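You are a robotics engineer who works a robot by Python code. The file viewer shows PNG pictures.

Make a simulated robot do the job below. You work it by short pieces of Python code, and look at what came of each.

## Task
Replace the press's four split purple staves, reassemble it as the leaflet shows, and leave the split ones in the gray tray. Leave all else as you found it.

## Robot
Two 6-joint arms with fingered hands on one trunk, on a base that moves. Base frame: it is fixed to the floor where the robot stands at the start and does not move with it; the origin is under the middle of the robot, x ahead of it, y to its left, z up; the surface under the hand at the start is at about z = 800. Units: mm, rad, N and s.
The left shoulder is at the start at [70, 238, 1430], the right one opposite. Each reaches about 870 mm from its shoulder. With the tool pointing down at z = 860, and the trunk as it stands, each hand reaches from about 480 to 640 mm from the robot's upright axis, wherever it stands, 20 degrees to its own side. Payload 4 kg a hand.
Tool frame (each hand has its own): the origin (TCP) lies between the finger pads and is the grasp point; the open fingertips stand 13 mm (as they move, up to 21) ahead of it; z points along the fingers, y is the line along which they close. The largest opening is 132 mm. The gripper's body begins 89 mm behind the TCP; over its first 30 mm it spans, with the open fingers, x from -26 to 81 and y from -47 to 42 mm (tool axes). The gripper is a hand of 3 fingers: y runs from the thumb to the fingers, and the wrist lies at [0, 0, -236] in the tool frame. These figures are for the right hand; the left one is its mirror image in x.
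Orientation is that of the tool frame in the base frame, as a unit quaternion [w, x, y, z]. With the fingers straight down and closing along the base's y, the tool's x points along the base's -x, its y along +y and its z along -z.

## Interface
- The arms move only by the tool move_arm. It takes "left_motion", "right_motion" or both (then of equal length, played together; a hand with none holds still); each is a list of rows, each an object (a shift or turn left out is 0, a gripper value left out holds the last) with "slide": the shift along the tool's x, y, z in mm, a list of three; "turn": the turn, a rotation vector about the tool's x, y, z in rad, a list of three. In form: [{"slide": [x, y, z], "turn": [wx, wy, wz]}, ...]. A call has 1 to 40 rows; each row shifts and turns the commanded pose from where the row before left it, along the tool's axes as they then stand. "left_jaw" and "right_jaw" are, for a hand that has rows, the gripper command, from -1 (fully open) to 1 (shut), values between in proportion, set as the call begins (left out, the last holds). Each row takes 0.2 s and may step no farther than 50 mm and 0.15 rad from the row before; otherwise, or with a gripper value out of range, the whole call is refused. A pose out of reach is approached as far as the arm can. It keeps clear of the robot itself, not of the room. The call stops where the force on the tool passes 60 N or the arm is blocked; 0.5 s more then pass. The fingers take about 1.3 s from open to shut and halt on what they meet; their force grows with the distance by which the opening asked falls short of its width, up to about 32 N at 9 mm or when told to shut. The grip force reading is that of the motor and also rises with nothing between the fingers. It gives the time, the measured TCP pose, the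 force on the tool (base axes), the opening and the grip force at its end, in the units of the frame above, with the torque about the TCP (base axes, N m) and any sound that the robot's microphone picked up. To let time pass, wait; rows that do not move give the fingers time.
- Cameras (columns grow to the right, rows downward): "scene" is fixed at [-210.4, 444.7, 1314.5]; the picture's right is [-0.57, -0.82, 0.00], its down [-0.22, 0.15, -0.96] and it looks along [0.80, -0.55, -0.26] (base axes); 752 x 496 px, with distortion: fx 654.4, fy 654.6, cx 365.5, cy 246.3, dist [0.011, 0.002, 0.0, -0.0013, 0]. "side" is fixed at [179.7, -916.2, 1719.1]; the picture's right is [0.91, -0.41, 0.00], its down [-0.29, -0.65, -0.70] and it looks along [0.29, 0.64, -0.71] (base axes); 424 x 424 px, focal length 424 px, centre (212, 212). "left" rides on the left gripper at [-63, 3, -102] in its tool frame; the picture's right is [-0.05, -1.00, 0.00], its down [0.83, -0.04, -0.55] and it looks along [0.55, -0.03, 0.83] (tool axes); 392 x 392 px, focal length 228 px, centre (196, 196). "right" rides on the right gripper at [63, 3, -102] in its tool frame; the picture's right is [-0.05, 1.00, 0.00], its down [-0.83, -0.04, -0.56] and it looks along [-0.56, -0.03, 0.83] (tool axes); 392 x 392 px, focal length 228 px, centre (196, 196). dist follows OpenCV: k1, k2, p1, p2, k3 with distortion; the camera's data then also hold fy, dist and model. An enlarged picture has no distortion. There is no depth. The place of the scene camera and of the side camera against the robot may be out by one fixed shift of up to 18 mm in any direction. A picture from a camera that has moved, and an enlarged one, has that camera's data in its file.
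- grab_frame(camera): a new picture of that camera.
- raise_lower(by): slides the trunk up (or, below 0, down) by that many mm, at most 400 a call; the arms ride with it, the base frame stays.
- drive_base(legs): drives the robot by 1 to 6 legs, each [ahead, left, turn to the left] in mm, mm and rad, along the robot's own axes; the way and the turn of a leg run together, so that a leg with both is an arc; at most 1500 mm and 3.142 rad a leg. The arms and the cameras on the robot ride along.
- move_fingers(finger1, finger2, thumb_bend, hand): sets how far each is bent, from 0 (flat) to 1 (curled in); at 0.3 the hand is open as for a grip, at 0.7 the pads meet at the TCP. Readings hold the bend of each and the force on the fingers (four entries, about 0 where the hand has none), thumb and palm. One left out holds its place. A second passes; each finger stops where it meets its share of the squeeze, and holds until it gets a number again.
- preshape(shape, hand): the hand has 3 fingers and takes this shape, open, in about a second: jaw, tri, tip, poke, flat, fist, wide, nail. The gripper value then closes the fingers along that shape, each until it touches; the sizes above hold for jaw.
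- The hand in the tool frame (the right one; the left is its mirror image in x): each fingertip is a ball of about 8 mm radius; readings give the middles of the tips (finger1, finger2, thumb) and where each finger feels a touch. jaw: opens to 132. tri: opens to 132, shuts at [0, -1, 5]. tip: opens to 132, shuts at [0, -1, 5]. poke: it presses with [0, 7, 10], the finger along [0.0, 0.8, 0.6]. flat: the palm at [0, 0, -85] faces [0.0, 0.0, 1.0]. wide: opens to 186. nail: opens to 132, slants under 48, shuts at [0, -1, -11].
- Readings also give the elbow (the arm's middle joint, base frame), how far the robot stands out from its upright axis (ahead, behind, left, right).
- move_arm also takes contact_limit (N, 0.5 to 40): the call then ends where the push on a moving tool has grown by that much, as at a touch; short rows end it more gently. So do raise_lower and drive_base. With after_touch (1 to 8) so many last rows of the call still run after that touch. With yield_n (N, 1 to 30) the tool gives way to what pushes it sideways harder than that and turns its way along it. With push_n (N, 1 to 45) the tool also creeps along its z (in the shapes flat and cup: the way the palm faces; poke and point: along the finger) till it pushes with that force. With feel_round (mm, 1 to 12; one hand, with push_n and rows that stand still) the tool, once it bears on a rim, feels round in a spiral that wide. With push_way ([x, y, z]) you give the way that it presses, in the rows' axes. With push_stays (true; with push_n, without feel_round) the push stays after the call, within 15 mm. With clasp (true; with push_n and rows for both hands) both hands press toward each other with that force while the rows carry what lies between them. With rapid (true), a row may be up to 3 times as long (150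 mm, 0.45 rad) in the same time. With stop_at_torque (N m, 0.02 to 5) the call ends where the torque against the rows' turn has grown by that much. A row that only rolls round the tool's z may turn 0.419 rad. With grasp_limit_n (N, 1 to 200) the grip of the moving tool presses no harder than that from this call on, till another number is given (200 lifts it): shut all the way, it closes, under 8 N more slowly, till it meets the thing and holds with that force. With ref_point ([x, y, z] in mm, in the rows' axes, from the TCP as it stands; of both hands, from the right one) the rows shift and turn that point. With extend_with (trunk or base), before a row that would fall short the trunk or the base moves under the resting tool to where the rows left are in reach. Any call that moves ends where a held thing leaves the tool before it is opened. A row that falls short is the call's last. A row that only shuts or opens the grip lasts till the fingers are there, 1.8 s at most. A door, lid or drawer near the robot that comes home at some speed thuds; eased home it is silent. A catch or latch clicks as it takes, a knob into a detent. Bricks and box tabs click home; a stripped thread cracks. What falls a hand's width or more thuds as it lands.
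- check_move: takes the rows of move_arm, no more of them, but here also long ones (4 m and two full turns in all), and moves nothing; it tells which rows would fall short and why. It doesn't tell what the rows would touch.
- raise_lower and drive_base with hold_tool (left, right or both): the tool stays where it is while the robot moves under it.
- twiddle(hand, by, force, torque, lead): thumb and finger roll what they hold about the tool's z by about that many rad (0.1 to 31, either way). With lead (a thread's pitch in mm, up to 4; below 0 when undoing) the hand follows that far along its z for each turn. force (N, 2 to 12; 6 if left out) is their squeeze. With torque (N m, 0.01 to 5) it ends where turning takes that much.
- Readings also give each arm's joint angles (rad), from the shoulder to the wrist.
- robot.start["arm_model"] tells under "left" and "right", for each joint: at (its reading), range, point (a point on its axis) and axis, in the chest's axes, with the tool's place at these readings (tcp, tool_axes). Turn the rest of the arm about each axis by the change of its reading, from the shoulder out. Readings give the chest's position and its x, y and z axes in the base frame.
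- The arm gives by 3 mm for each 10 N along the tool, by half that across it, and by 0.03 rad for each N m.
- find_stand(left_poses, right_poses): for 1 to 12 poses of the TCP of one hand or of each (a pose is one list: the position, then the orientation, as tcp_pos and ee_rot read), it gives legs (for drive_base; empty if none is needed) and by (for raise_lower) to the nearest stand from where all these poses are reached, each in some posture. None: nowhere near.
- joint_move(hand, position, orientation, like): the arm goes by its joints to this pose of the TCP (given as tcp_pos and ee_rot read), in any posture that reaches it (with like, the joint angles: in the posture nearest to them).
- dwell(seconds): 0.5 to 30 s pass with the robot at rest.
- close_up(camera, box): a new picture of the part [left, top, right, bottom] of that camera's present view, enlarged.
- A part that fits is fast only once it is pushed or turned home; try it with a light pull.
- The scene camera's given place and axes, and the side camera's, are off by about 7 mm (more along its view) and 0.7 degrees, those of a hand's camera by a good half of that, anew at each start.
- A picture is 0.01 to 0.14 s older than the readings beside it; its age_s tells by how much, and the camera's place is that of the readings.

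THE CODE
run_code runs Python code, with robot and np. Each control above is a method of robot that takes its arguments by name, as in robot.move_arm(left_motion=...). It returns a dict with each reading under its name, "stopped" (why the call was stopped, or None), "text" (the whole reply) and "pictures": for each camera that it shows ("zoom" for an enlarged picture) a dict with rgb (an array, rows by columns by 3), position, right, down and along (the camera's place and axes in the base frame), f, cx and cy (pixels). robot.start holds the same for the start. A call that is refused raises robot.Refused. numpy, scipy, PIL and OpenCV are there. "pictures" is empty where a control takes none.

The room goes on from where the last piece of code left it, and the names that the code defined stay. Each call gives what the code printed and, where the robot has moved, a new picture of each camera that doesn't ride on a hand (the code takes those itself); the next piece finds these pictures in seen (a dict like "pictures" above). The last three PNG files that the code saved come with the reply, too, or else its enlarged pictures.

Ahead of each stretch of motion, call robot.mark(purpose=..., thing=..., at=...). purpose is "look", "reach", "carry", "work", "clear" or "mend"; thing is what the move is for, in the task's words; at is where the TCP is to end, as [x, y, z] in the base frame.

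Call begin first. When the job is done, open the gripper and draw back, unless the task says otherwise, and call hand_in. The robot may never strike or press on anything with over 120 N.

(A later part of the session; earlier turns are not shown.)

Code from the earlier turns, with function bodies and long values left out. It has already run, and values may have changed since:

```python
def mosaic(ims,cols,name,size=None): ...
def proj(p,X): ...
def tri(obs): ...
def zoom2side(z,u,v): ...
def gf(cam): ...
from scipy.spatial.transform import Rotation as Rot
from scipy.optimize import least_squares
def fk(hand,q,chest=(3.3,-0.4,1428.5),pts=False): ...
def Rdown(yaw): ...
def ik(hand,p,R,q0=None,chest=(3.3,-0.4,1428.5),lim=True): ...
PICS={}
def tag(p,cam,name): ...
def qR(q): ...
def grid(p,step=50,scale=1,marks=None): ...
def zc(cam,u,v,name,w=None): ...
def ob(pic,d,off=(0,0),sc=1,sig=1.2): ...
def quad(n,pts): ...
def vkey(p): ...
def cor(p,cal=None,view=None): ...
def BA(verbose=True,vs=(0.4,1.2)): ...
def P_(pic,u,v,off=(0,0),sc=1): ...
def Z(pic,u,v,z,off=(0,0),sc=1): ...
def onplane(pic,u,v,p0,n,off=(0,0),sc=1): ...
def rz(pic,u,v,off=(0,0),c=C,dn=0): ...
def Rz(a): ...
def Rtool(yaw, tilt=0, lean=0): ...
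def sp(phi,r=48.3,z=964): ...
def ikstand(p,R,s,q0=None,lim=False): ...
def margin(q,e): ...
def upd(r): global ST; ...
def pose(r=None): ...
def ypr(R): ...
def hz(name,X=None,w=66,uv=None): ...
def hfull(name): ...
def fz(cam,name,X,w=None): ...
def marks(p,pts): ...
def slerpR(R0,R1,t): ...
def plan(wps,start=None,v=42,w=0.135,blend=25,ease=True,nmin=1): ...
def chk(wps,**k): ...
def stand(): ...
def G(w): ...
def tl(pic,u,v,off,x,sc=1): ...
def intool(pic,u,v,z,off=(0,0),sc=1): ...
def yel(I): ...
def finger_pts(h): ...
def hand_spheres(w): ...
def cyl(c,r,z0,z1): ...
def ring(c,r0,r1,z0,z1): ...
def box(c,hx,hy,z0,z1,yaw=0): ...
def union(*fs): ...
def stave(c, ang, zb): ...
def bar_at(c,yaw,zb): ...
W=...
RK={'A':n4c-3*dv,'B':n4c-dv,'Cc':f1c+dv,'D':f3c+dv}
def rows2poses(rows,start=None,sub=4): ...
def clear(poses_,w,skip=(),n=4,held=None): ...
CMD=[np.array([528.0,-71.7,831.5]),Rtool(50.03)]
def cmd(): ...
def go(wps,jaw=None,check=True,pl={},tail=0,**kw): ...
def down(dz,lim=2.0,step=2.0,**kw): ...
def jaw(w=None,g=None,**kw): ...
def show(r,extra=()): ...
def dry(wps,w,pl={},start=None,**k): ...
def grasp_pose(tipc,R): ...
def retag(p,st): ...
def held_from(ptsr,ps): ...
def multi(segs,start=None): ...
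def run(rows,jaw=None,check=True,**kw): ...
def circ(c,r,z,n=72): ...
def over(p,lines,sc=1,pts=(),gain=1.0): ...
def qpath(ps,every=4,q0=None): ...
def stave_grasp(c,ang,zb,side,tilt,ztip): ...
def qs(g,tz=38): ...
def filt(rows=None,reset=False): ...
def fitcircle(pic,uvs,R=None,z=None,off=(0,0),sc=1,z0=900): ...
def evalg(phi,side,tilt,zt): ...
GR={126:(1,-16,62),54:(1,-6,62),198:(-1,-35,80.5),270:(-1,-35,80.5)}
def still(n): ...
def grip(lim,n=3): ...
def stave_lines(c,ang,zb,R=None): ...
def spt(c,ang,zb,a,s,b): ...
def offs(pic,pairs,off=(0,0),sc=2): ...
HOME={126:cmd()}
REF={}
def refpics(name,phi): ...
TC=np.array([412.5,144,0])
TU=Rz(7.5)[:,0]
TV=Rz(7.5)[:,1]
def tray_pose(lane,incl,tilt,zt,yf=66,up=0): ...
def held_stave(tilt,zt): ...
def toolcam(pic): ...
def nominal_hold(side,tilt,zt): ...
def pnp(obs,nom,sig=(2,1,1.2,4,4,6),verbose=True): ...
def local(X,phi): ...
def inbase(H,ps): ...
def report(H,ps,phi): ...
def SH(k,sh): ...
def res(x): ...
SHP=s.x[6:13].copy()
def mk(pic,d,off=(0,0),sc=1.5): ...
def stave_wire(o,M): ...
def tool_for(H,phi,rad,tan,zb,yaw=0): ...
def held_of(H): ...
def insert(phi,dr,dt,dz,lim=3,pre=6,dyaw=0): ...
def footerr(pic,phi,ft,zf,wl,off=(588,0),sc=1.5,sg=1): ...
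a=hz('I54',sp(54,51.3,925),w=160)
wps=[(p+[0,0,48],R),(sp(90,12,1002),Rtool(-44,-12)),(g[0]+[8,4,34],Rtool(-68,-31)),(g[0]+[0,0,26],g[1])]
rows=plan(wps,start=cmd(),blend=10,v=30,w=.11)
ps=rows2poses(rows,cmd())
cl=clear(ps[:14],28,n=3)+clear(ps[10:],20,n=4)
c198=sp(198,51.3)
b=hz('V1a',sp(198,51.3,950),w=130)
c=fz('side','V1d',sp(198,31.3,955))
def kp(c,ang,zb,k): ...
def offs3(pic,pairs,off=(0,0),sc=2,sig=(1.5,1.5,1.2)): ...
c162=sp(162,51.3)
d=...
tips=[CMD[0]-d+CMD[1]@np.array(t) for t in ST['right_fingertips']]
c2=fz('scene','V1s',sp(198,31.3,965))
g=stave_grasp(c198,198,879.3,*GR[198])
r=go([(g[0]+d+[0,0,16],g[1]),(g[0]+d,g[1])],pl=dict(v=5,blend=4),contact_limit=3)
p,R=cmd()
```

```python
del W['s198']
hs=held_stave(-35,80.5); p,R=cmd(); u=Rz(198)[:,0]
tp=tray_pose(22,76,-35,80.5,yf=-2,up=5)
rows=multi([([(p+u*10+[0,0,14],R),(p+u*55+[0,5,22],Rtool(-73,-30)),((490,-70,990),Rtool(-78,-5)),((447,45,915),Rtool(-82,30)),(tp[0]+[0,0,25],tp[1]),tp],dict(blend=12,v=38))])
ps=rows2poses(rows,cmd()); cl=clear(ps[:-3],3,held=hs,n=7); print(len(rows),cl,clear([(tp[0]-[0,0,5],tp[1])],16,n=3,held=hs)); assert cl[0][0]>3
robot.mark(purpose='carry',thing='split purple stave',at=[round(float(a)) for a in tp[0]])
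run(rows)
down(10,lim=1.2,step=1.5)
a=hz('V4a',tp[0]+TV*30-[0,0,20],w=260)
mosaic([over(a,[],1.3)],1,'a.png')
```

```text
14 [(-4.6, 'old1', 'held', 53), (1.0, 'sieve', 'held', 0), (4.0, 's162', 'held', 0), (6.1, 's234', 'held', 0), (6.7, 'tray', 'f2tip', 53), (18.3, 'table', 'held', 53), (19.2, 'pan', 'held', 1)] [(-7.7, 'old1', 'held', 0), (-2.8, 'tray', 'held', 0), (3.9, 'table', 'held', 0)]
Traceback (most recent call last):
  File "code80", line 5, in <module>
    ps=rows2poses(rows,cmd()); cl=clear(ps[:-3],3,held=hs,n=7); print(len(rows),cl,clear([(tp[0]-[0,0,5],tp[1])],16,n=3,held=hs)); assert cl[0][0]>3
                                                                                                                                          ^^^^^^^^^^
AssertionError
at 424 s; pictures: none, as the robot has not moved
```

```python
hs=held_stave(-35,80.5)+[0,-3,0,0]
tp=tray_pose(5.5,76,-35,80.5,yf=10,up=5)
rows=multi([([(p+u*10+[0,0,14],R),(p+u*55+[0,5,22],Rtool(-73,-30)),((485,-65,990),Rtool(-78,-5)),((432,55,915),Rtool(-82,30)),(tp[0]+[0,0,25],tp[1]),tp],dict(blend=12,v=38))])
ps=rows2poses(rows,cmd()); cl=clear(ps[:-3],3,held=hs,n=7); print(len(rows),cl,clear([(tp[0]-[0,0,5],tp[1])],16,n=4,held=hs)); assert cl[0][0]>3
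robot.mark(purpose='carry',thing='split purple stave',at=[round(float(a)) for a in tp[0]])
run(rows)
down(10,lim=1.2,step=1.5)
a=hz('V4a',tp[0]+TV*30-[0,0,20],w=260)
mosaic([over(a,[],1.3)],1,'a.png')
```

```text
14 [(3.9, 'sieve', 'held', 0), (5.3, 's162', 'held', 0), (7.2, 's234', 'held', 0), (9.7, 'old1', 'held', 53), (9.7, 'old2', 'held', 53), (11.7, 'tray', 'held', 53), (17.1, 'pan', 'held', 0)] [(-2.8, 'tray', 'held', 0), (3.9, 'table', 'held', 0), (9.7, 'old1', 'held', 0), (9.7, 'old2', 'held', 0)]
t 427.4 stop: None | pos [426.3  77.3 843.2] ypr [-82.86  40.8    0.11] F [0.7, 0.0, 0.2] T [-0.02, -0.03, -0.01] w 2.2 gf 11.7
   q [-0.154, 0.281, 0.0, 1.368, 1.065, -1.147, -0.054] chest z 1466.0 tips [[11.3, 7.9, 5.1], [-12.2, 8.7, 5.1], [0.0, -10.7, 2.6]] ff [5.3, 5.6, 0.0, 0.0, 11.1, 0.0]
    right_touch : [[12.2, 2.3, 4.6], [-10.7, 1.3, 4.8], [-0.1, -3.3, 3.9]]
   rows 14 err [-0.56  0.29  0.22]
t 429.6 stop: None | pos [426.8  77.9 833.6] ypr [-82.86  40.8    0.11] F [-0.9, -0.4, 0.6] T [0.06, -0.01, 0.02] w 3.0 gf 12.0
   q [-0.133, 0.269, 0.0, 1.318, 1.066, -1.134, -0.086] chest z 1466.0 tips [[11.3, 7.9, 5.1], [-12.2, 8.7, 5.1], [0.0, -10.7, 2.6]] ff [6.3, 5.4, 0.0, 0.0, 12.8, 0.0]
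    right_touch : [[13.1, 2.2, 4.4], [-12.3, 2.6, 4.9], [1.1, -3.7, 4.0]]
at 430 s; pictures: scene, side, a.png
```

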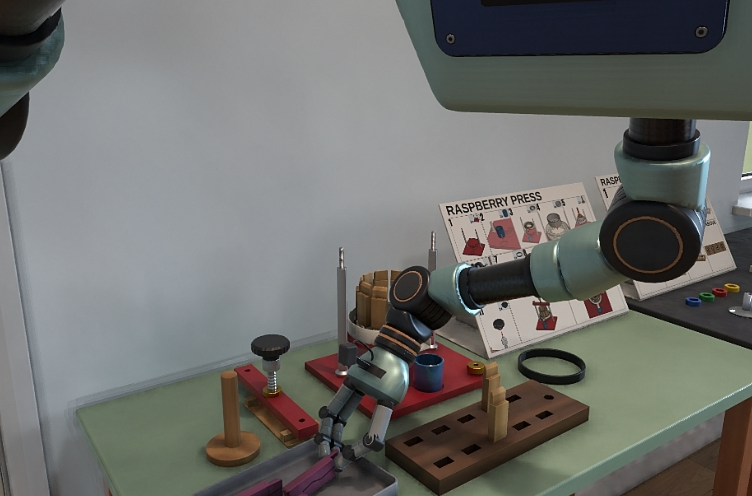

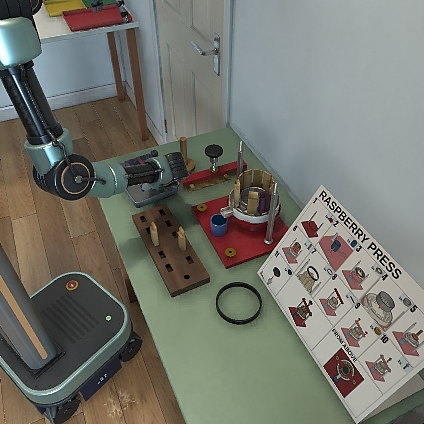

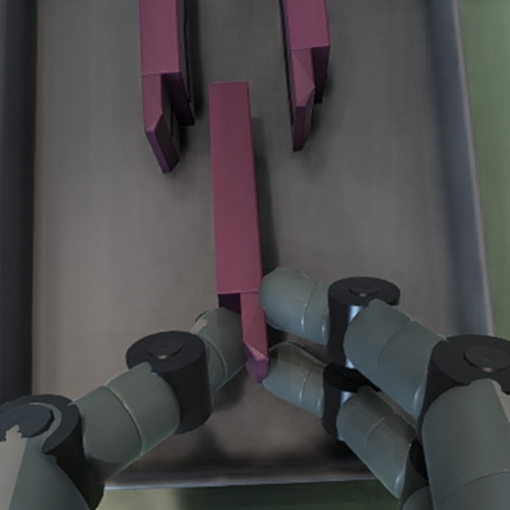

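```python
robot.mark(purpose='clear',thing='split purple stave',at=[427,78,834])
jaw(20)
W['old3']=box(TC+TU*4+TV*-35,8,46,803,828,7.5)
gA=stave_grasp(RK['B'],182.3,805,*GR[198]); p,R=cmd()
wps=[(p+[0,-4,34],R),((400,-10,920),Rtool(-85,10)),((362,-115,935),Rtool(-87.7,-28)),(gA[0]+[0,0,27],gA[1])]
rows=plan(wps,start=cmd(),blend=14,w=.14); ps=rows2poses(rows,cmd()); cl=clear(ps[3:],20,n=4); print(len(rows),cl); assert cl[0][0]>4
robot.mark(purpose='reach',thing='new stave',at=[round(float(a)) for a in gA[0]])
run(rows)
b=hz('V6a',np.r_[RK['B'][:2],868],w=140); c=fz('scene','V6s',np.r_[RK['B'][:2],880]); tips=[CMD[0]+CMD[1]@np.array(t) for t in ST['right_fingertips']]
mosaic([over(b,stave_lines(RK['B'],182.3,805),2,gain=1.3),over(c,stave_lines(RK['B'],182.3,805),pts=tips)],2,'a.png')
```

```text
t 430.9 stop: None | pos [426.8  78.1 833.4] ypr [-82.83  40.72   0.02] F [0.7, -0.1, -0.6] T [0.01, 0.02, 0.0] w 20.7 gf 0.1
   q [-0.133, 0.269, 0.0, 1.318, 1.063, -1.134, -0.084] chest z 1466.0 tips [[12.1, 18.0, 5.1], [-11.9, 18.5, 5.0], [0.7, -18.8, 4.1]] ff [0.1, 0.1, 0.1, 0.0, 0.0, 0.0]
    right_mean force : [0.3, -0.31, -0.01]
12 [(6.3, 'old3', 'f2tip', 0), (9.9, 'newB', 'f1tip', 45), (11.4, 'tray', 'f2', 0), (28.7, 'table', 'f2tip', 0)]
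t 433.8 stop: None | pos [ 360.  -136.3  913.8] ypr [-87.63 -35.    -0.02] F [0.0, 0.5, -0.1] T [-0.02, 0.01, 0.02] w 20.6 gf 0.1
   q [-0.394, 0.031, 0.0, 1.904, -0.534, -1.742, 0.372] chest z 1466.0 tips [[12.1, 18.0, 5.1], [-11.9, 18.5, 5.0], [0.7, -18.8, 4.1]] ff [0.1, 0.0, 0.0, 0.1, 0.0, 0.1]
   rows 12 err [ 1.61 -0.41 -2.63]
at 434 s; pictures: scene, side, a.png
```

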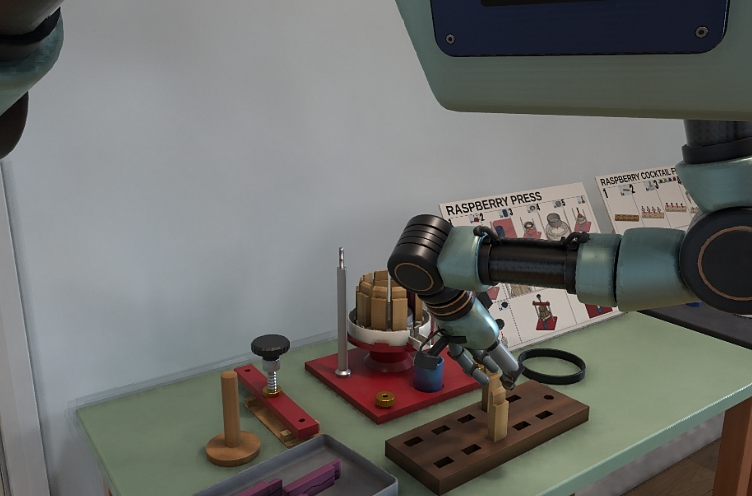

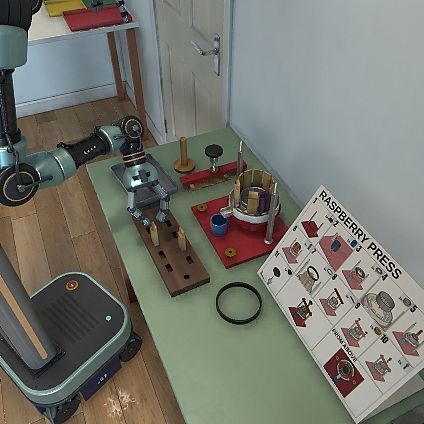

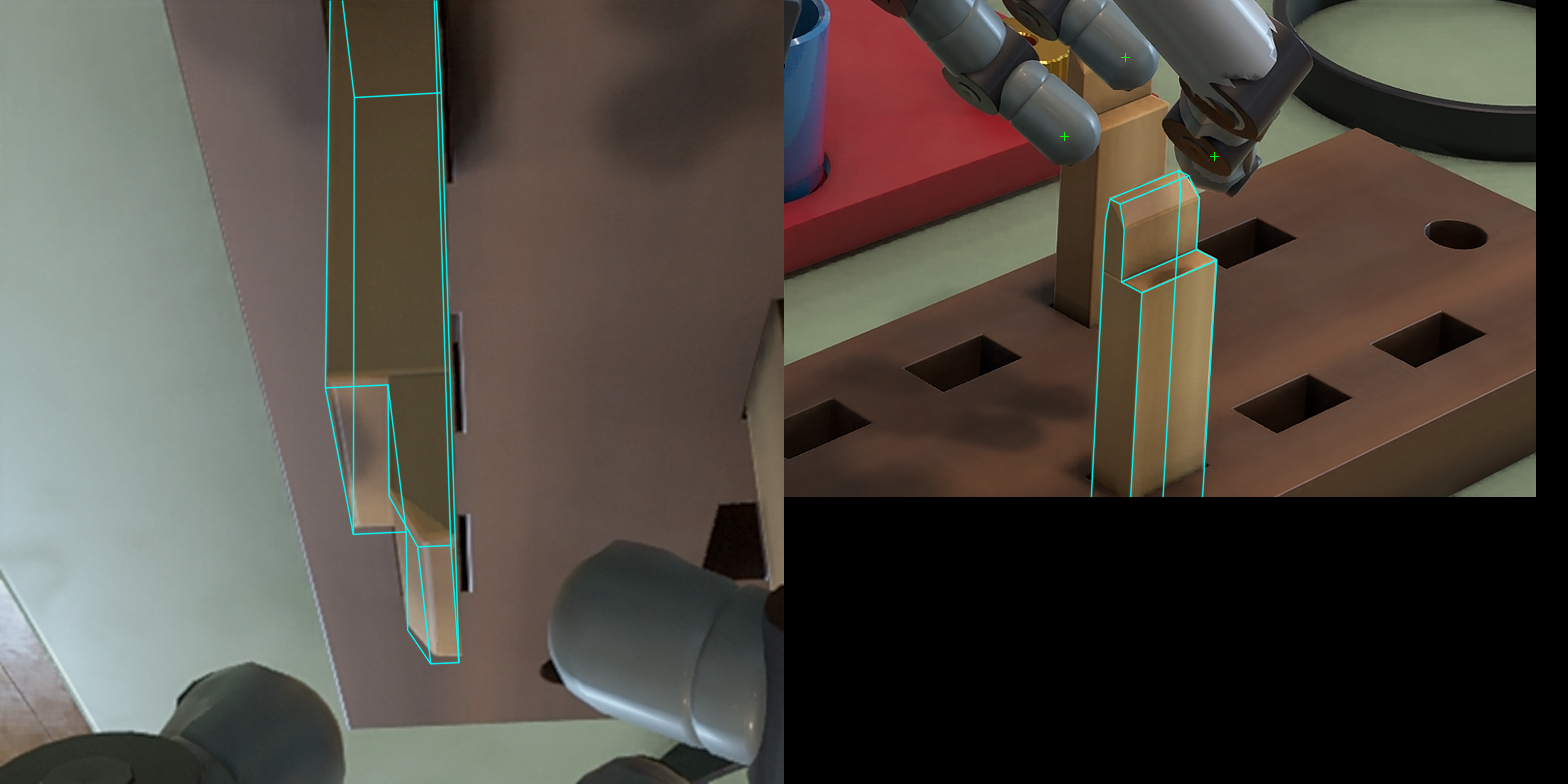

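```python
d=offs3('V6a',[(kp(RK['B'],182.3,805,k),uv) for k,uv in {('i',-1,'h'):(452,536),('p',-1,'h'):(419,539),('i',1,'h'):(460,655),('p',1,'h'):(432,656),('o',1,'s'):(355,526),('o',-1,'s'):(327,377),('t',-1,'s'):(389,375)}.items()],sig=(1,1,.7))
go([(gA[0]+d+[0,0,16],gA[1]),(gA[0]+d,gA[1])],pl=dict(v=10,blend=4))
grip(12,4)
robot.mark(purpose='carry',thing='new stave',at=[round(float(a)) for a in gA[0]+[0,0,32]])
p,R=cmd()
go([(p+[0,0,32],R)],pl=dict(v=9))
del W['newB']
hz('V7t',cmd()[0]-[0,0,10],w=110); hz('V7a',cmd()[0]+[0,12,-75],w=80); fz('scene','V7s',cmd()[0]-[0,0,35])
mosaic([over('V7t',[],1.5,gain=1.5),over('V7a',[],1.5,gain=1.5),over('V7s',[],1)[:,128:624]],3,'a.png')
```

```text
shift [ 0.21  0.75 -0.49] sd [0.1  0.67 0.47] res [[0.3, -0.0], [0.1, -0.8], [0.1, 0.1], [-0.0, 0.2], [-0.5, 0.2], [-0.3, 0.6], [0.2, 0.1]]
in commanded frame [-0.18  0.44 -0.61]
t 435.1 stop: None | pos [ 359.3 -135.2  890.4] ypr [-87.5  -34.89   0.11] F [-0.6, -0.2, -0.2] T [0.0, 0.0, -0.01] w 20.6 gf 0.1
   q [-0.384, 0.024, 0.0, 1.817, -0.534, -1.674, 0.41] chest z 1466.0 tips [[12.1, 18.0, 5.1], [-11.9, 18.5, 5.0], [0.7, -18.8, 4.1]] ff [0.0, 0.0, 0.0, 0.0, 0.0, 0.0]
   rows 4 err [1.09 0.25 1.58]
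t 436.6 stop: None | pos [ 358.2 -136.4  889.6] ypr [-87.5  -34.89   0.11] F [0.2, 0.5, -0.2] T [-0.02, -0.03, 0.01] w 3.2 gf 12.0
   q [-0.386, 0.024, 0.0, 1.815, -0.536, -1.672, 0.41] chest z 1466.0 tips [[11.7, 8.6, 5.5], [-11.6, 8.3, 4.8], [-0.5, -9.4, 4.3]] ff [4.9, 5.5, 0.1, 0.0, 10.1, 0.1]
    right_mean force : [-0.03, 0.16, 0.13]
    right_touch : [[12.2, 3.3, 5.1], [-10.2, 2.1, 4.9], [0.1, -2.4, 4.8]]
t 438.1 stop: None | pos [ 357.8 -136.6  922. ] ypr [-87.56 -34.74  -0.09] F [0.5, -0.6, -0.3] T [-0.01, 0.03, -0.01] w 3.2 gf 11.9
   q [-0.403, 0.03, 0.0, 1.932, -0.536, -1.759, 0.361] chest z 1466.0 tips [[11.7, 8.6, 5.5], [-11.6, 8.3, 4.8], [-0.5, -9.4, 4.3]] ff [4.9, 5.5, 0.0, 0.1, 10.3, 0.0]
    right_touch : [[12.1, 3.3, 4.7], [-11.0, 2.4, 5.1], [-0.7, -2.9, 3.9]]
   rows 6 err [-0.74 -0.9   0.43]
at 438 s; pictures: scene, side, a.png
```

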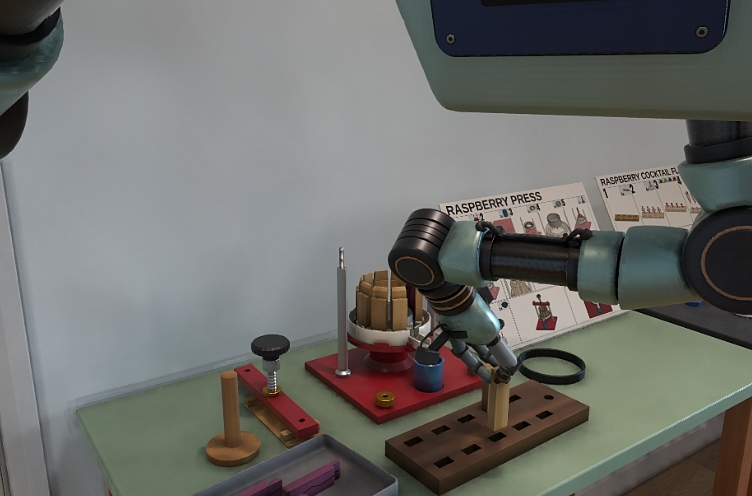

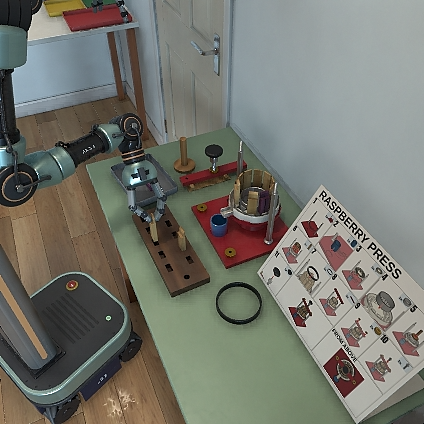

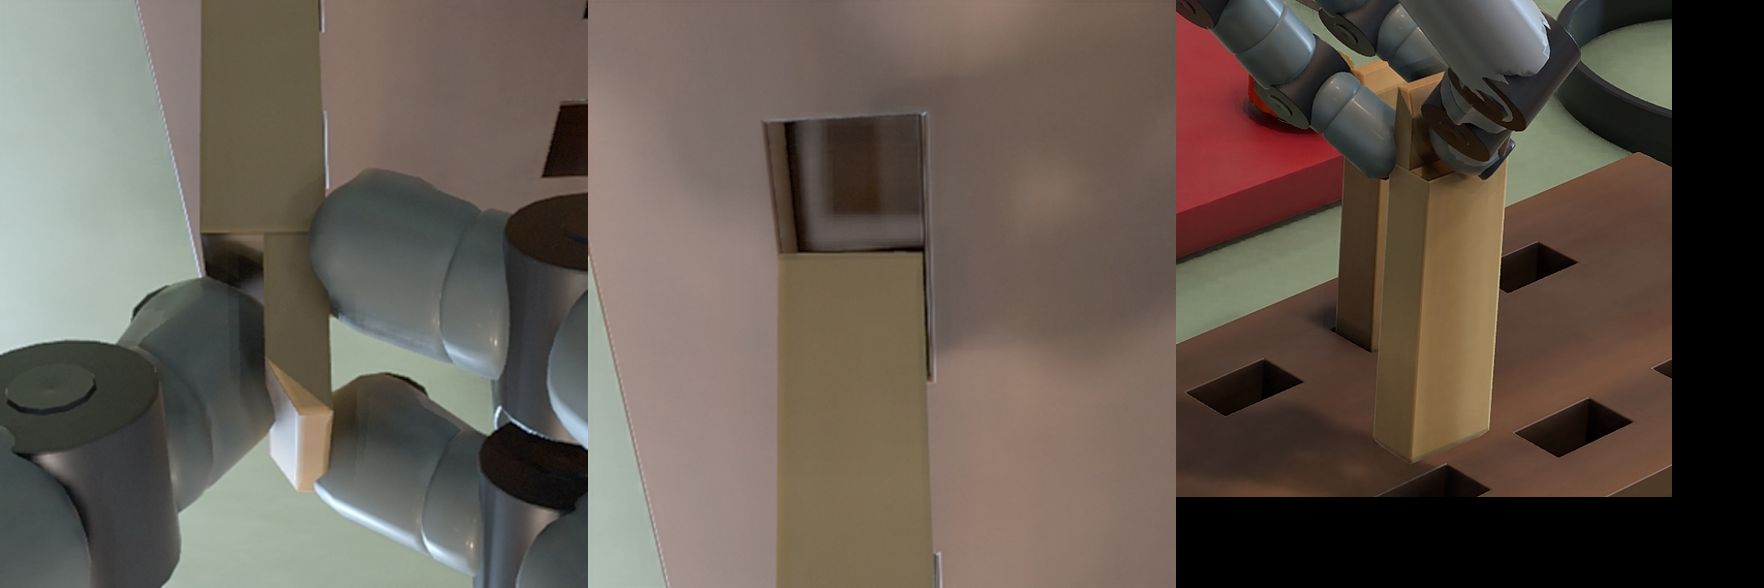

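```python
nom=nominal_hold(*GR[198])
newobs=mk('V7t',{('o',-1,'s'):(200,232),('t',-1,'s'):(264,233),('t',-1,'c'):(269,360),('i',-1,'h'):(333,410),('p',-1,'h'):(298,411),('p',1,'h'):(300,491)})+mk('V7a',{('o',-1,'f'):(779,253),('i',-1,'f'):(923,252)},(588,0))
Hnew=pnp(newobs,nom)
hv=tool_for(Hnew,198,51.3,0,908); print(hv[0],ypr(hv[1]))
p,R=cmd(); u=Rz(198)[:,0]
rows=multi([([(p+[10,0,55],R),((470,-170,1015),Rtool(-80,-35)),(hv[0]+u*60+[0,0,22],hv[1]),(hv[0]+u*22+[0,0,16],hv[1])],dict(blend=14,v=38)),([(hv[0]+u*4+[0,0,9],hv[1]),hv],dict(blend=4,v=10))])
ps=rows2poses(rows,cmd()); cl=clear(ps,3,held=held_of(Hnew),n=7); print(len(rows),cl); assert cl[0][0]>3
robot.mark(purpose='carry',thing='new stave',at=[round(float(a)) for a in hv[0]-[0,0,28]])
run(rows)
refpics('N198',198); hz('N198t',cmd()[0]-[0,0,10],w=110)
ps_=(PICS['N198f']['tcp'],PICS['N198f']['R']); report(Hnew,ps_,198); Ls=stave_wire(*inbase(Hnew,ps_))
def crop(pic,X,n=150,out=588,lines=(),gain=1.5):
    p=PICS[pic]; u,v=proj(cor(p),X); H_,W_=p['rgb'].shape[:2]; l=int(np.clip(u-n/2,0,W_-n)); t=int(np.clip(v-n/2,0,H_-n))
    q=dict(p); q['rgb']=p['rgb'][t:t+n,l:l+n]; q['cx']=p['cx']-l; q['cy']=p['cy']-t; PICS[pic+'c']=q
    return over(q,lines,out/n,gain=gain)
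mosaic([over('N198t',[],1.5,gain=1.6),over('N198f',[],1.5,gain=1.6),crop('N198d',sp(198,53,903),n=98),crop('N198s',sp(198,53,903),n=147)],2,'a.png')
```

```text
dev(a,s,b,rx,ry,rz) [-0.08 -0.62  0.77 -0.56  0.04 -2.07] sd [0.08 0.34 0.22 0.22 0.07 0.35] res [[0.7, 0.7], [1.5, -1.0], [-0.4, -1.9], [-0.5, 0.8], [-0.1, 0.7], [-0.4, -0.1], [0.6, 0.8], [-0.9, -0.8]]
[ 601.6  -180.18  991.64] [-69.9  -35.56   0.06]
15 [(4.7, 'sieve', 'held', 60), (5.1, 's162', 'f1tip', 60), (6.7, 's234', 'held', 60), (14.6, 'rack', 'held', 0), (16.6, 'pan', 'held', 60), (18.5, 's126', 'f1', 60), (19.9, 'newD', 'held', 15)]
t 441.6 stop: None | pos [ 601.8 -180.6  991.9] ypr [-70.09 -35.52  -0.04] F [0.4, -0.8, 0.3] T [-0.02, 0.0, -0.02] w 3.2 gf 12.3
   q [0.105, 0.408, 0.0, 1.581, -0.215, -1.714, 0.009] chest z 1466.8 tips [[11.7, 8.6, 5.5], [-11.6, 8.3, 4.8], [0.3, -9.7, 3.3]] ff [5.0, 5.4, 0.0, 0.1, 10.3, 0.0]
    right_touch : [[12.1, 2.7, 3.7], [-10.7, 2.3, 5.6], [0.0, -2.6, 3.9]]
   rows 15 err [ 0.2  -0.41  0.26]
foot (radial,tang,z) [ 50.93   0.25 908.22] axes dev deg (about radial,tang,z) [-0.07  0.09 -0.1 ]
at 442 s; pictures: scene, side, a.png
```

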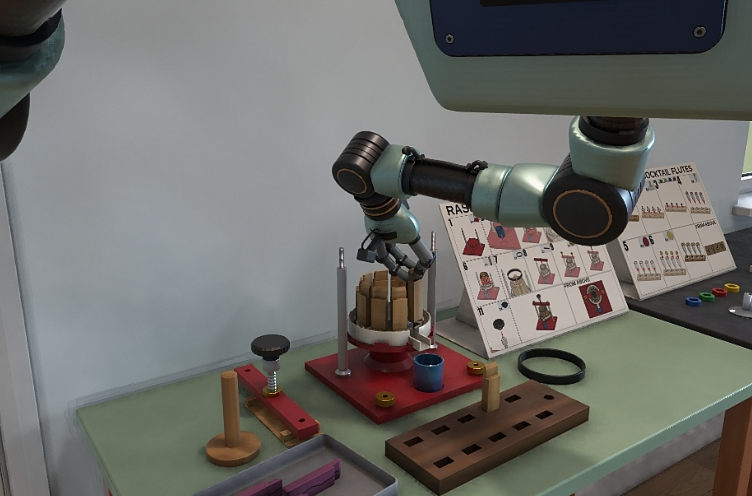

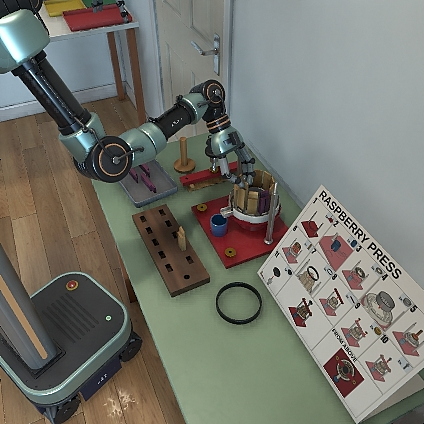

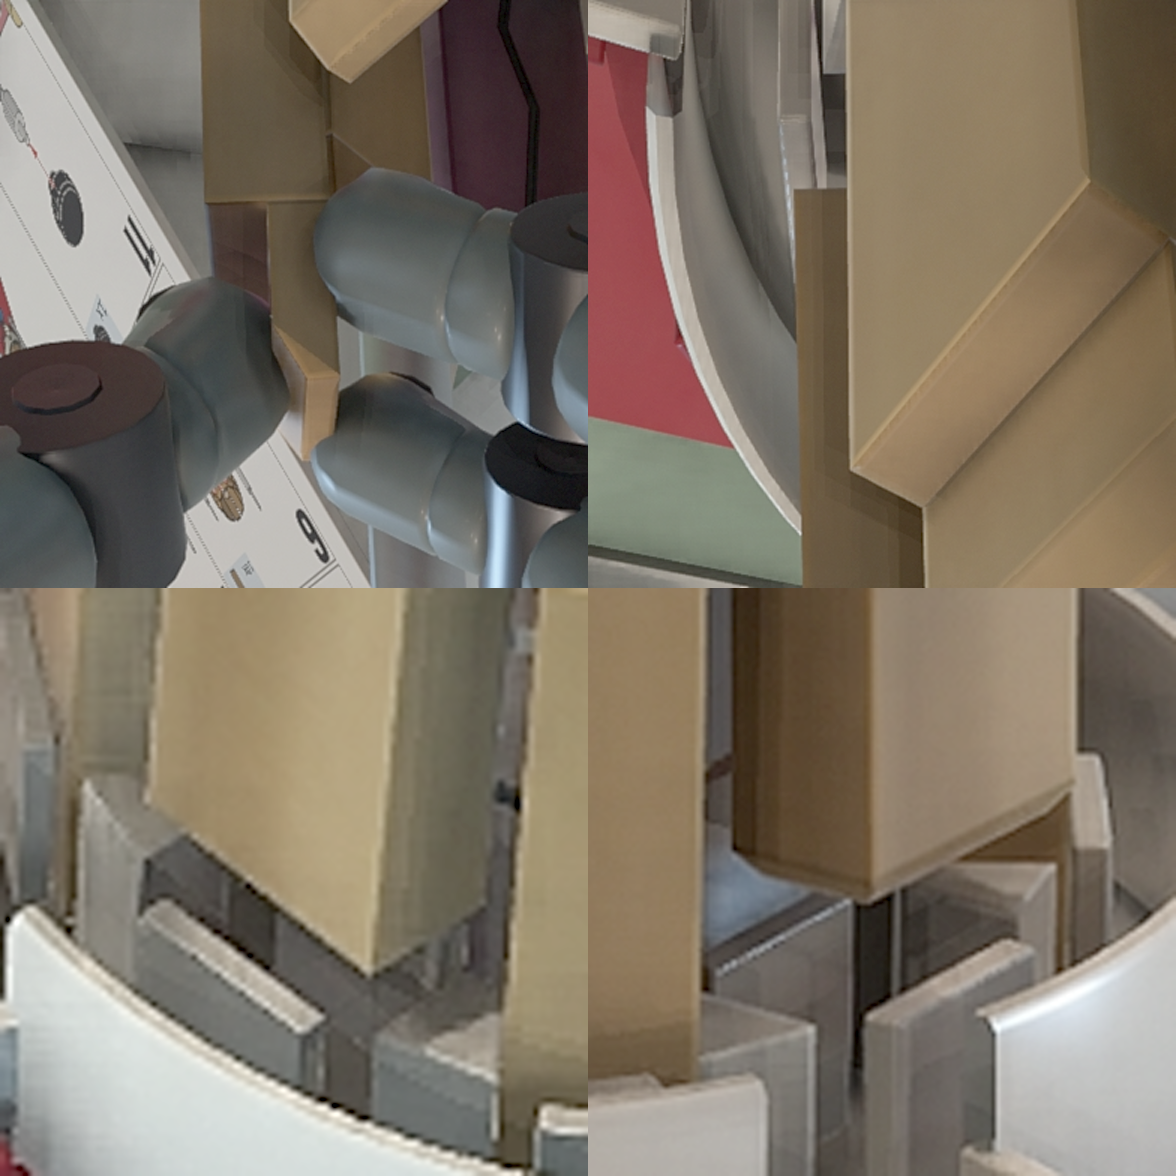

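```python
def T2(a,b): 
    X,e=tri([P_('N198dc',*a,(0,588),6),P_('N198sc',*b,(588,588),4)]); return local(X,198)
F=np.array([T2((146,802),(872,890)),T2((370,972),(1073,783))]); Wl=np.array([T2((141,918),(888,1027)),T2((301,1034),(1034,956))])
print(F,Wl,'err',F.mean(0)-Wl.mean(0)+[3.4,0,0],'yaw',np.degrees(np.arctan2(F[0,0]-F[1,0],F[1,1]-F[0,1])),np.degrees(np.arctan2(Wl[0,0]-Wl[1,0],Wl[1,1]-Wl[0,1])))
print(local(Z('N198f',794,189,F[0,2],(588,0),1.5),198),local(Z('N198f',779,118,Wl[0,2],(588,0),1.5),198))
```

```text
[[ 58.84 -11.09 907.81]
 [ 59.33  13.79 908.  ]] [[ 59.83  -9.87 897.15]
 [ 60.12   7.74 897.13]] err [ 2.51  2.41 10.76] yaw -1.1278207150095836 -0.9459660368088068
[ 58.65 -12.75 907.81] [ 60.17 -11.21 897.15]
at 442 s; pictures: none, as the robot has not moved
```

```python
print([(PICS[k]['f'],PICS[k]['cx'],PICS[k]['cy']) for k in ('V7t','N198t')])
newobs=mk('N198t',{('o',-1,'s'):(205,202),('t',-1,'s'):(268,202),('t',-1,'c'):(274,326),('i',-1,'h'):(338,373),('p',-1,'h'):(304,374),('p',1,'h'):(304,459)})+mk('N198f',{('o',-1,'f'):(794,189)},(588,0))
Hn2=pnp(newobs,nom); report(Hn2,ps_,198)
Ls=stave_wire(*inbase(Hn2,ps_))
mosaic([over('N198d',Ls,588/424,gain=1.3),over('N198s',Ls,588/496,gain=1.3)[:,150:738]],2,'a.png')
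```

```text
[(812.9, 199.6, 295.8), (812.9, 203.1, 295.8)]
dev(a,s,b,rx,ry,rz) [ 0.56 -0.22 -3.02 -0.83 -1.34 -2.47] sd [0.08 0.36 0.25 0.22 0.08 0.35] res [[-0.4, 0.5], [0.4, -1.3], [-0.0, -2.2], [-0.0, 0.9], [0.1, 1.3], [0.0, -0.3], [-0.0, 0.1]]
foot (radial,tang,z) [ 52.99   0.45 904.45] axes dev deg (about radial,tang,z) [-0.31 -1.3  -0.51]
at 442 s; pictures: a.png
```

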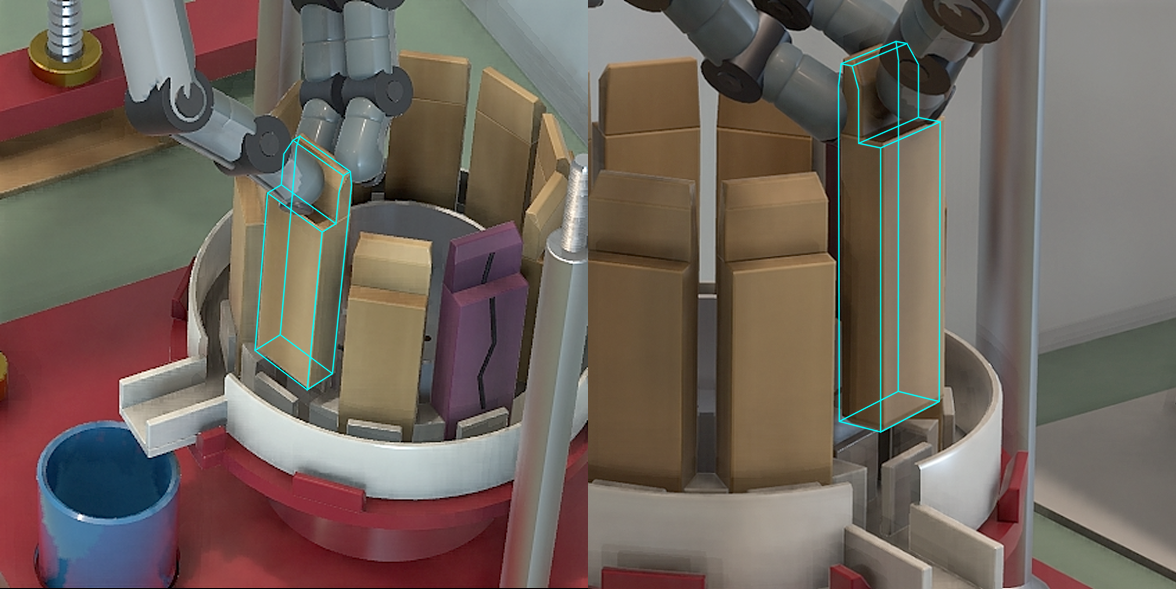

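```python
def insert2(H,phi,dr,dt,dz,lim=3,pre=3,upright=1.0):
    p,R=cmd(); o,M=inbase(H,(p,R)); rv=Rot.from_matrix(Rz(phi)@M.T).as_rotvec()*upright; rv[2]*=0
    R2=Rot.from_rotvec(rv).as_matrix()@R; o2=o+Rz(phi)@[dr,dt,0]; p2=o2-R2@H[0]; p2[2]=p[2]; print('hand shift',Rz(phi).T@(p2-p))
    rows=multi([([(p2+[0,0,-pre],R2)],dict(v=5,ease=False,nmin=2)),([(p2+[0,0,-dz],R2)],dict(v=3,ease=False))])
    r=upd(robot.move_arm(right_motion=rows,contact_limit=lim)); show(r)
    if r['stopped']: CMD[0]=np.r_[p2[:2],pose()[0][2]]; CMD[1]=R2; filt()
    else: filt(rows)
    print('went down',p[2]-pose()[0][2]); return r
robot.mark(purpose='carry',thing='new stave',at=[602,-178,967])
insert2(Hn2,198,-2.2,-2.4,28,lim=2.5,pre=2)
c=fz('side','I198d',sp(198,51.3,935)); c2=fz('scene','I198s',sp(198,51.3,935))
mosaic([over(c,[],588/424,gain=1.3),over(c2,[],588/496,gain=1.3)[:,150:738]],2,'a.png')
```

```text
hand shift [-0.17 -2.81  0.  ]
t 444.5 stop: stopped in row 11 (right hand): the force on the tool changed by as much as was asked; the commanded pose now lies on the row's line, as far along as the tool got | pos [ 602.4 -178.4  966.5] ypr [-70.84 -35.54  -1.31] F [0.5, -0.2, 2.1] T [0.01, 0.01, -0.01] w 3.2 gf 12.1
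   q [0.096, 0.375, 0.0, 1.518, -0.25, -1.632, 0.04] chest z 1466.8 tips [[11.7, 8.6, 5.5], [-11.6, 8.3, 4.8], [-0.3, -8.7, 3.0]] ff [5.0, 5.6, 0.0, 0.0, 10.5, 0.0]
    right_touch : [[11.4, 3.3, 4.5], [-10.6, 2.5, 5.4], [-0.3, -2.7, 3.9]]
went down 25.32450544724327
at 445 s; pictures: scene, side, a.png
```

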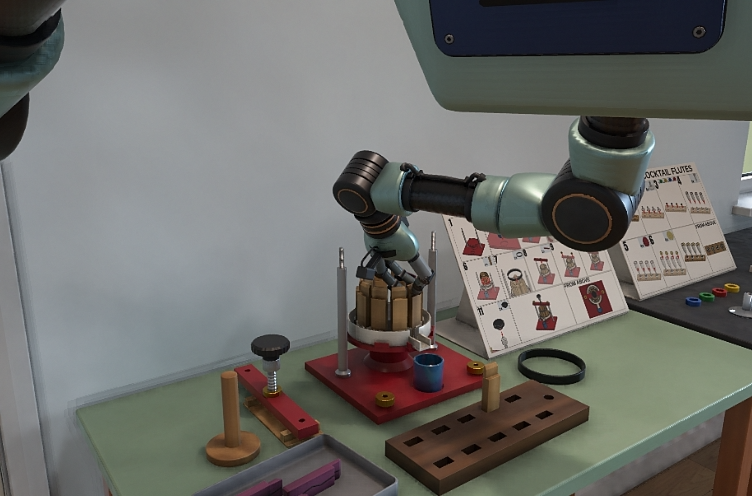

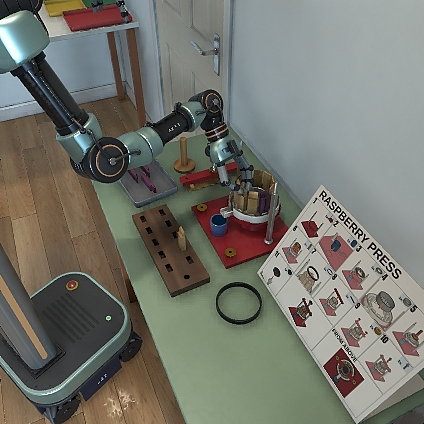

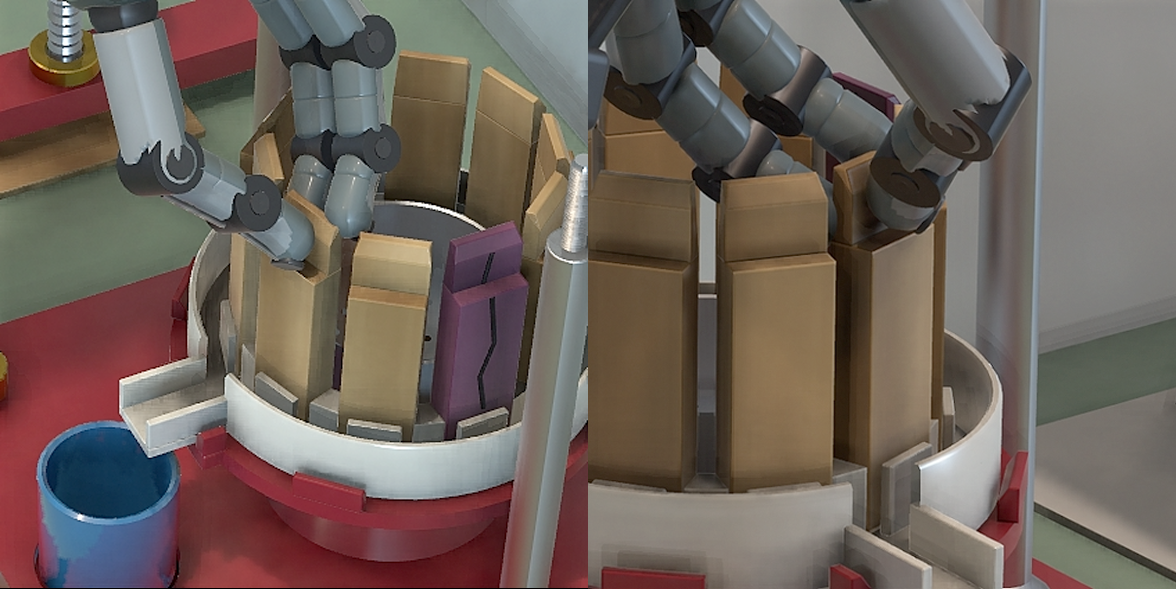

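```python
W['s198']=stave(sp(198,51.3),198,879.5); c270=sp(270,51.3)
g=stave_grasp(c270,270,879.3,-1,-36,79.8); p,R=cmd()
wps=[(p+[0,0,28],R),((622,-190,997),Rtool(-35,-36)),(g[0]+[-4,3,32],Rtool(-5,-36)),(g[0]+[0,0,27],g[1])]
rows=plan(wps,start=cmd(),blend=8,v=30,w=.12); ps=rows2poses(rows,cmd()); cl=clear(ps,14,n=5); print(len(rows),cl,clear([(g[0]+[0,0,z],g[1]) for z in range(0,27,2)],14,n=4)); assert min(cl)[0]>2.5
robot.mark(purpose='clear',thing='new stave',at=[602,-178,994])
jaw(14)
robot.mark(purpose='reach',thing='split purple stave',at=[round(float(a)) for a in g[0]])
run(rows)
b=hz('X1a',sp(270,51.3,950),w=130); c=fz('side','X1d',sp(270,41.3,965)); tips=[CMD[0]+CMD[1]@np.array(t) for t in ST['right_fingertips']]
mosaic([over(b,stave_lines(c270,270,879.3),2,gain=1.6),over(c,stave_lines(c270,270,879.3),784/424,gain=1.3,pts=tips)],2,'a.png')
```

```text
13 [(3.5, 's198', 'thtip', 2), (3.8, 'postR', 'th', 52), (4.1, 's162', 'f1tip', 0), (6.0, 's126', 'f1', 0), (6.7, 's270', 'f1tip', 52)] [(1.6, 's270', 'thtip', 0), (3.8, 'postR', 'th', 0), (4.8, 's306', 'f2tip', 0), (5.0, 's234', 'f1tip', 0)]
t 445.8 stop: None | pos [ 601.1 -178.4  965.2] ypr [-70.84 -35.54  -1.31] F [-0.6, -0.5, 1.4] T [-0.02, -0.01, 0.0] w 13.3 gf 0.0
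   q [0.093, 0.374, 0.0, 1.522, -0.25, -1.632, 0.04] chest z 1466.8 tips [[12.1, 13.8, 4.6], [-12.2, 16.2, 5.8], [0.4, -15.8, 3.6]] ff [0.0, 0.0, 0.1, 0.0, 0.0, 0.0]
    right_mean force : [0.08, 0.13, 0.46]
t 449.5 stop: None | pos [ 645.1 -214.8  990.2] ypr [ -0.04 -36.11  -0.13] F [0.7, 0.2, -0.7] T [-0.03, 0.01, -0.01] w 13.5 gf 0.1
   q [-0.358, 0.988, 0.0, 1.677, 0.513, -0.759, -0.796] chest z 1466.2 tips [[12.4, 15.0, 4.8], [-12.2, 16.2, 5.8], [0.4, -15.8, 3.6]] ff [0.0, 0.1, 0.1, 0.0, 0.0, 0.0]
   rows 13 err [-0.36  1.2   0.72]
at 450 s; pictures: scene, side, a.png
```

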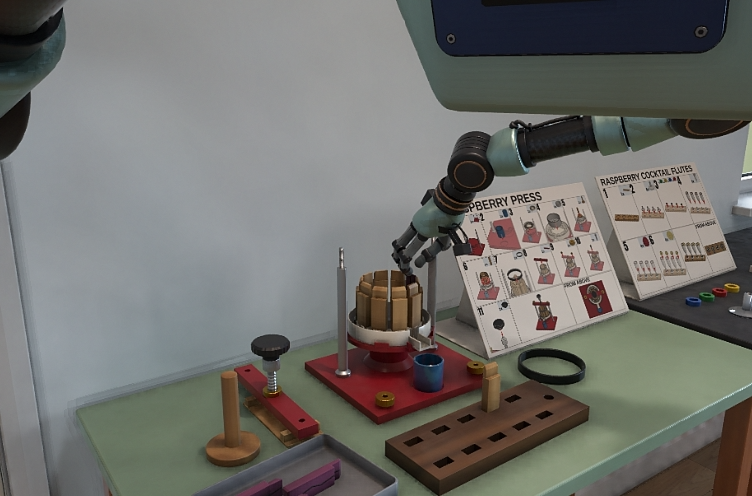

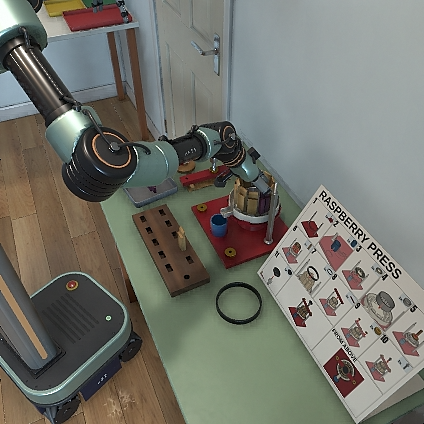

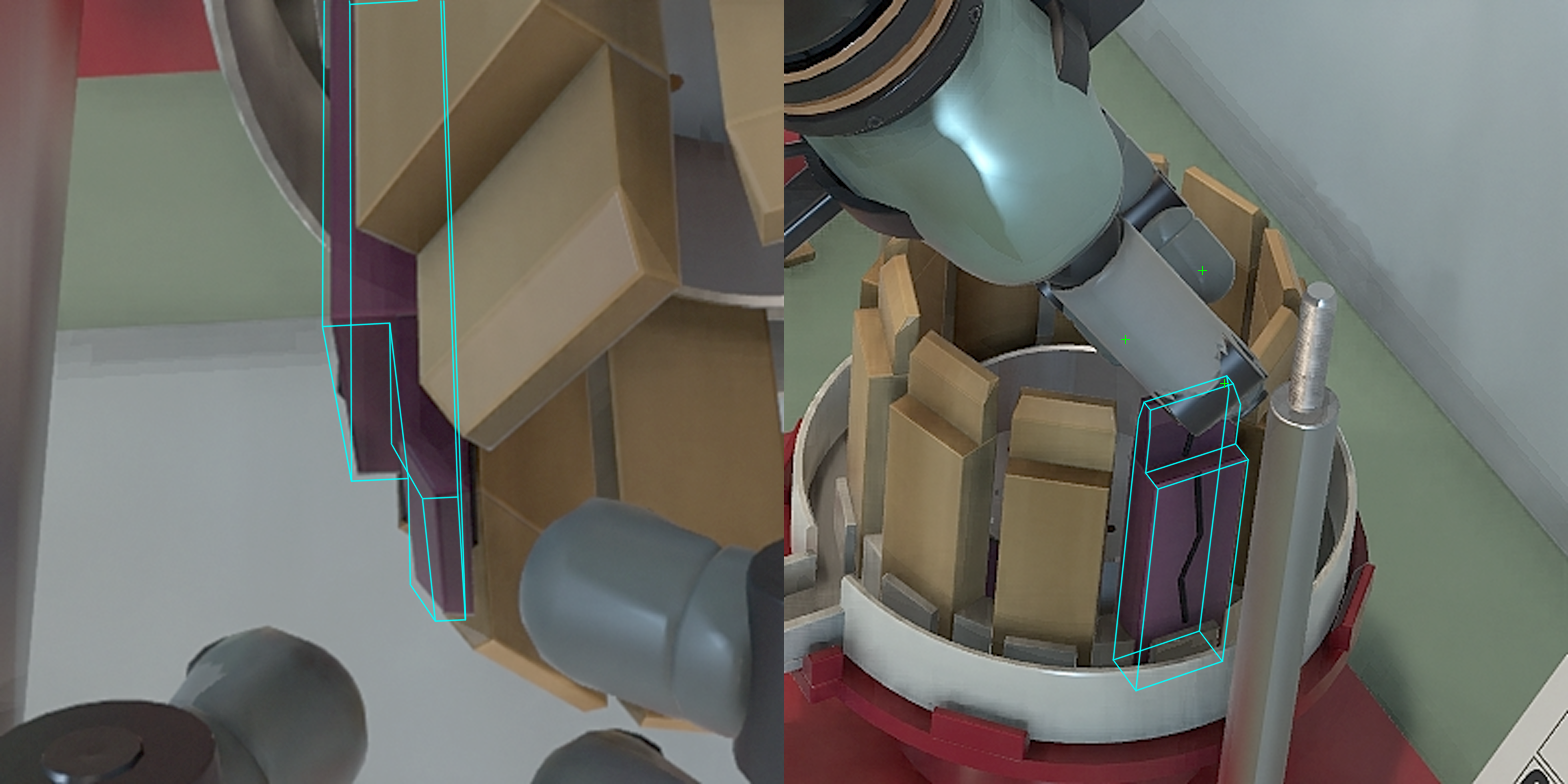

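```python
c234=sp(234,51.3)
d=offs3('X1a',[(kp(c270,270,879.3,k),uv) for k,uv in {('i',-1,'h'):(470,487),('i',1,'h'):(473,612),('p',1,'h'):(443,613),('o',1,'s'):(356,472),('o',-1,'s'):(331,317)}.items()]+
  [(kp(c234,234,879.3,k),uv) for k,uv in {('o',1,'s'):(357,227),('t',1,'s'):(417,254),('i',1,'h'):(487,450),('i',-1,'h'):(681,282)}.items()],sig=(1,1,.8))
r=go([(g[0]+d+[0,0,18],g[1]),(g[0]+d,g[1])],pl=dict(v=5,blend=4),contact_limit=3)
assert not r['stopped']
grip(12,3); HOME[270]=cmd()
hz('X2t',cmd()[0]-[0,0,10],w=110)
robot.mark(purpose='work',thing='split purple stave',at=[round(float(a)) for a in g[0]+[0,0,30]])
p,R=cmd()
go([(p+[0,0,30],R)],pl=dict(v=5),contact_limit=8)
refpics('O270',270); REF[270]=cmd(); hz('O270t',cmd()[0]-[0,0,10],w=110)
mosaic([over('X2t',[],1.5,gain=1.8),over('O270t',[],1.5,gain=1.8),over('O270d',[],588/424,gain=1.4)],3,'a.png')
```

```text
shift [-0.3   0.82 -0.56] sd [0.53 0.1  0.41] res [[-1.7, 0.9], [-0.1, 0.6], [-0.3, 0.7], [1.1, 1.1], [-0.3, 0.8], [0.4, -1.1], [1.5, -0.4], [0.9, -2.2], [-2.7, -0.3]]
in commanded frame [ 0.03  0.47 -0.46]
t 451.4 stop: None | pos [ 644.7 -213.6  962.5] ypr [ -0.18 -36.11  -0.18] F [-0.2, -1.3, -1.6] T [-0.01, 0.0, -0.03] w 13.5 gf 0.0
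   q [-0.309, 0.883, 0.0, 1.597, 0.48, -0.735, -0.892] chest z 1466.2 tips [[12.4, 15.0, 4.8], [-12.2, 16.2, 5.8], [0.4, -15.8, 3.6]] ff [0.0, 0.0, 0.0, 0.0, 0.0, 0.0]
   rows 8 err [-0.94  1.78 -0.02]
t 452.6 stop: None | pos [ 644.8 -213.7  962.5] ypr [ -0.18 -36.11  -0.18] F [0.3, -0.3, 0.7] T [-0.02, 0.02, 0.0] w 2.4 gf 12.1
   q [-0.309, 0.883, 0.0, 1.599, 0.48, -0.737, -0.892] chest z 1466.2 tips [[12.3, 8.6, 5.7], [-11.9, 8.3, 5.5], [0.3, -9.7, 4.1]] ff [4.9, 5.6, 0.0, 0.1, 11.4, 0.0]
    right_mean force : [-0.04, -0.06, 0.3]
    right_touch : [[12.5, 3.0, 4.8], [-11.1, 3.3, 5.2], [1.1, -3.8, 4.8]]
t 454.5 stop: None | pos [ 644.6 -214.2  992.5] ypr [ -0.04 -36.11  -0.13] F [-0.5, -0.8, -0.9] T [0.0, -0.01, 0.01] w 3.1 gf 8.7
   q [-0.365, 1.002, 0.0, 1.688, 0.515, -0.761, -0.782] chest z 1466.2 tips [[12.3, 8.6, 5.7], [-11.9, 8.3, 5.5], [0.3, -9.7, 4.1]] ff [3.6, 4.1, 0.0, 0.0, 9.1, 0.0]
    right_touch : [[11.9, 3.7, 5.5], [-11.2, 1.4, 5.1], [0.7, -3.2, 5.4]]
   rows 8 err [-0.53  0.19 -0.01]
at 455 s; pictures: scene, side, a.png
```

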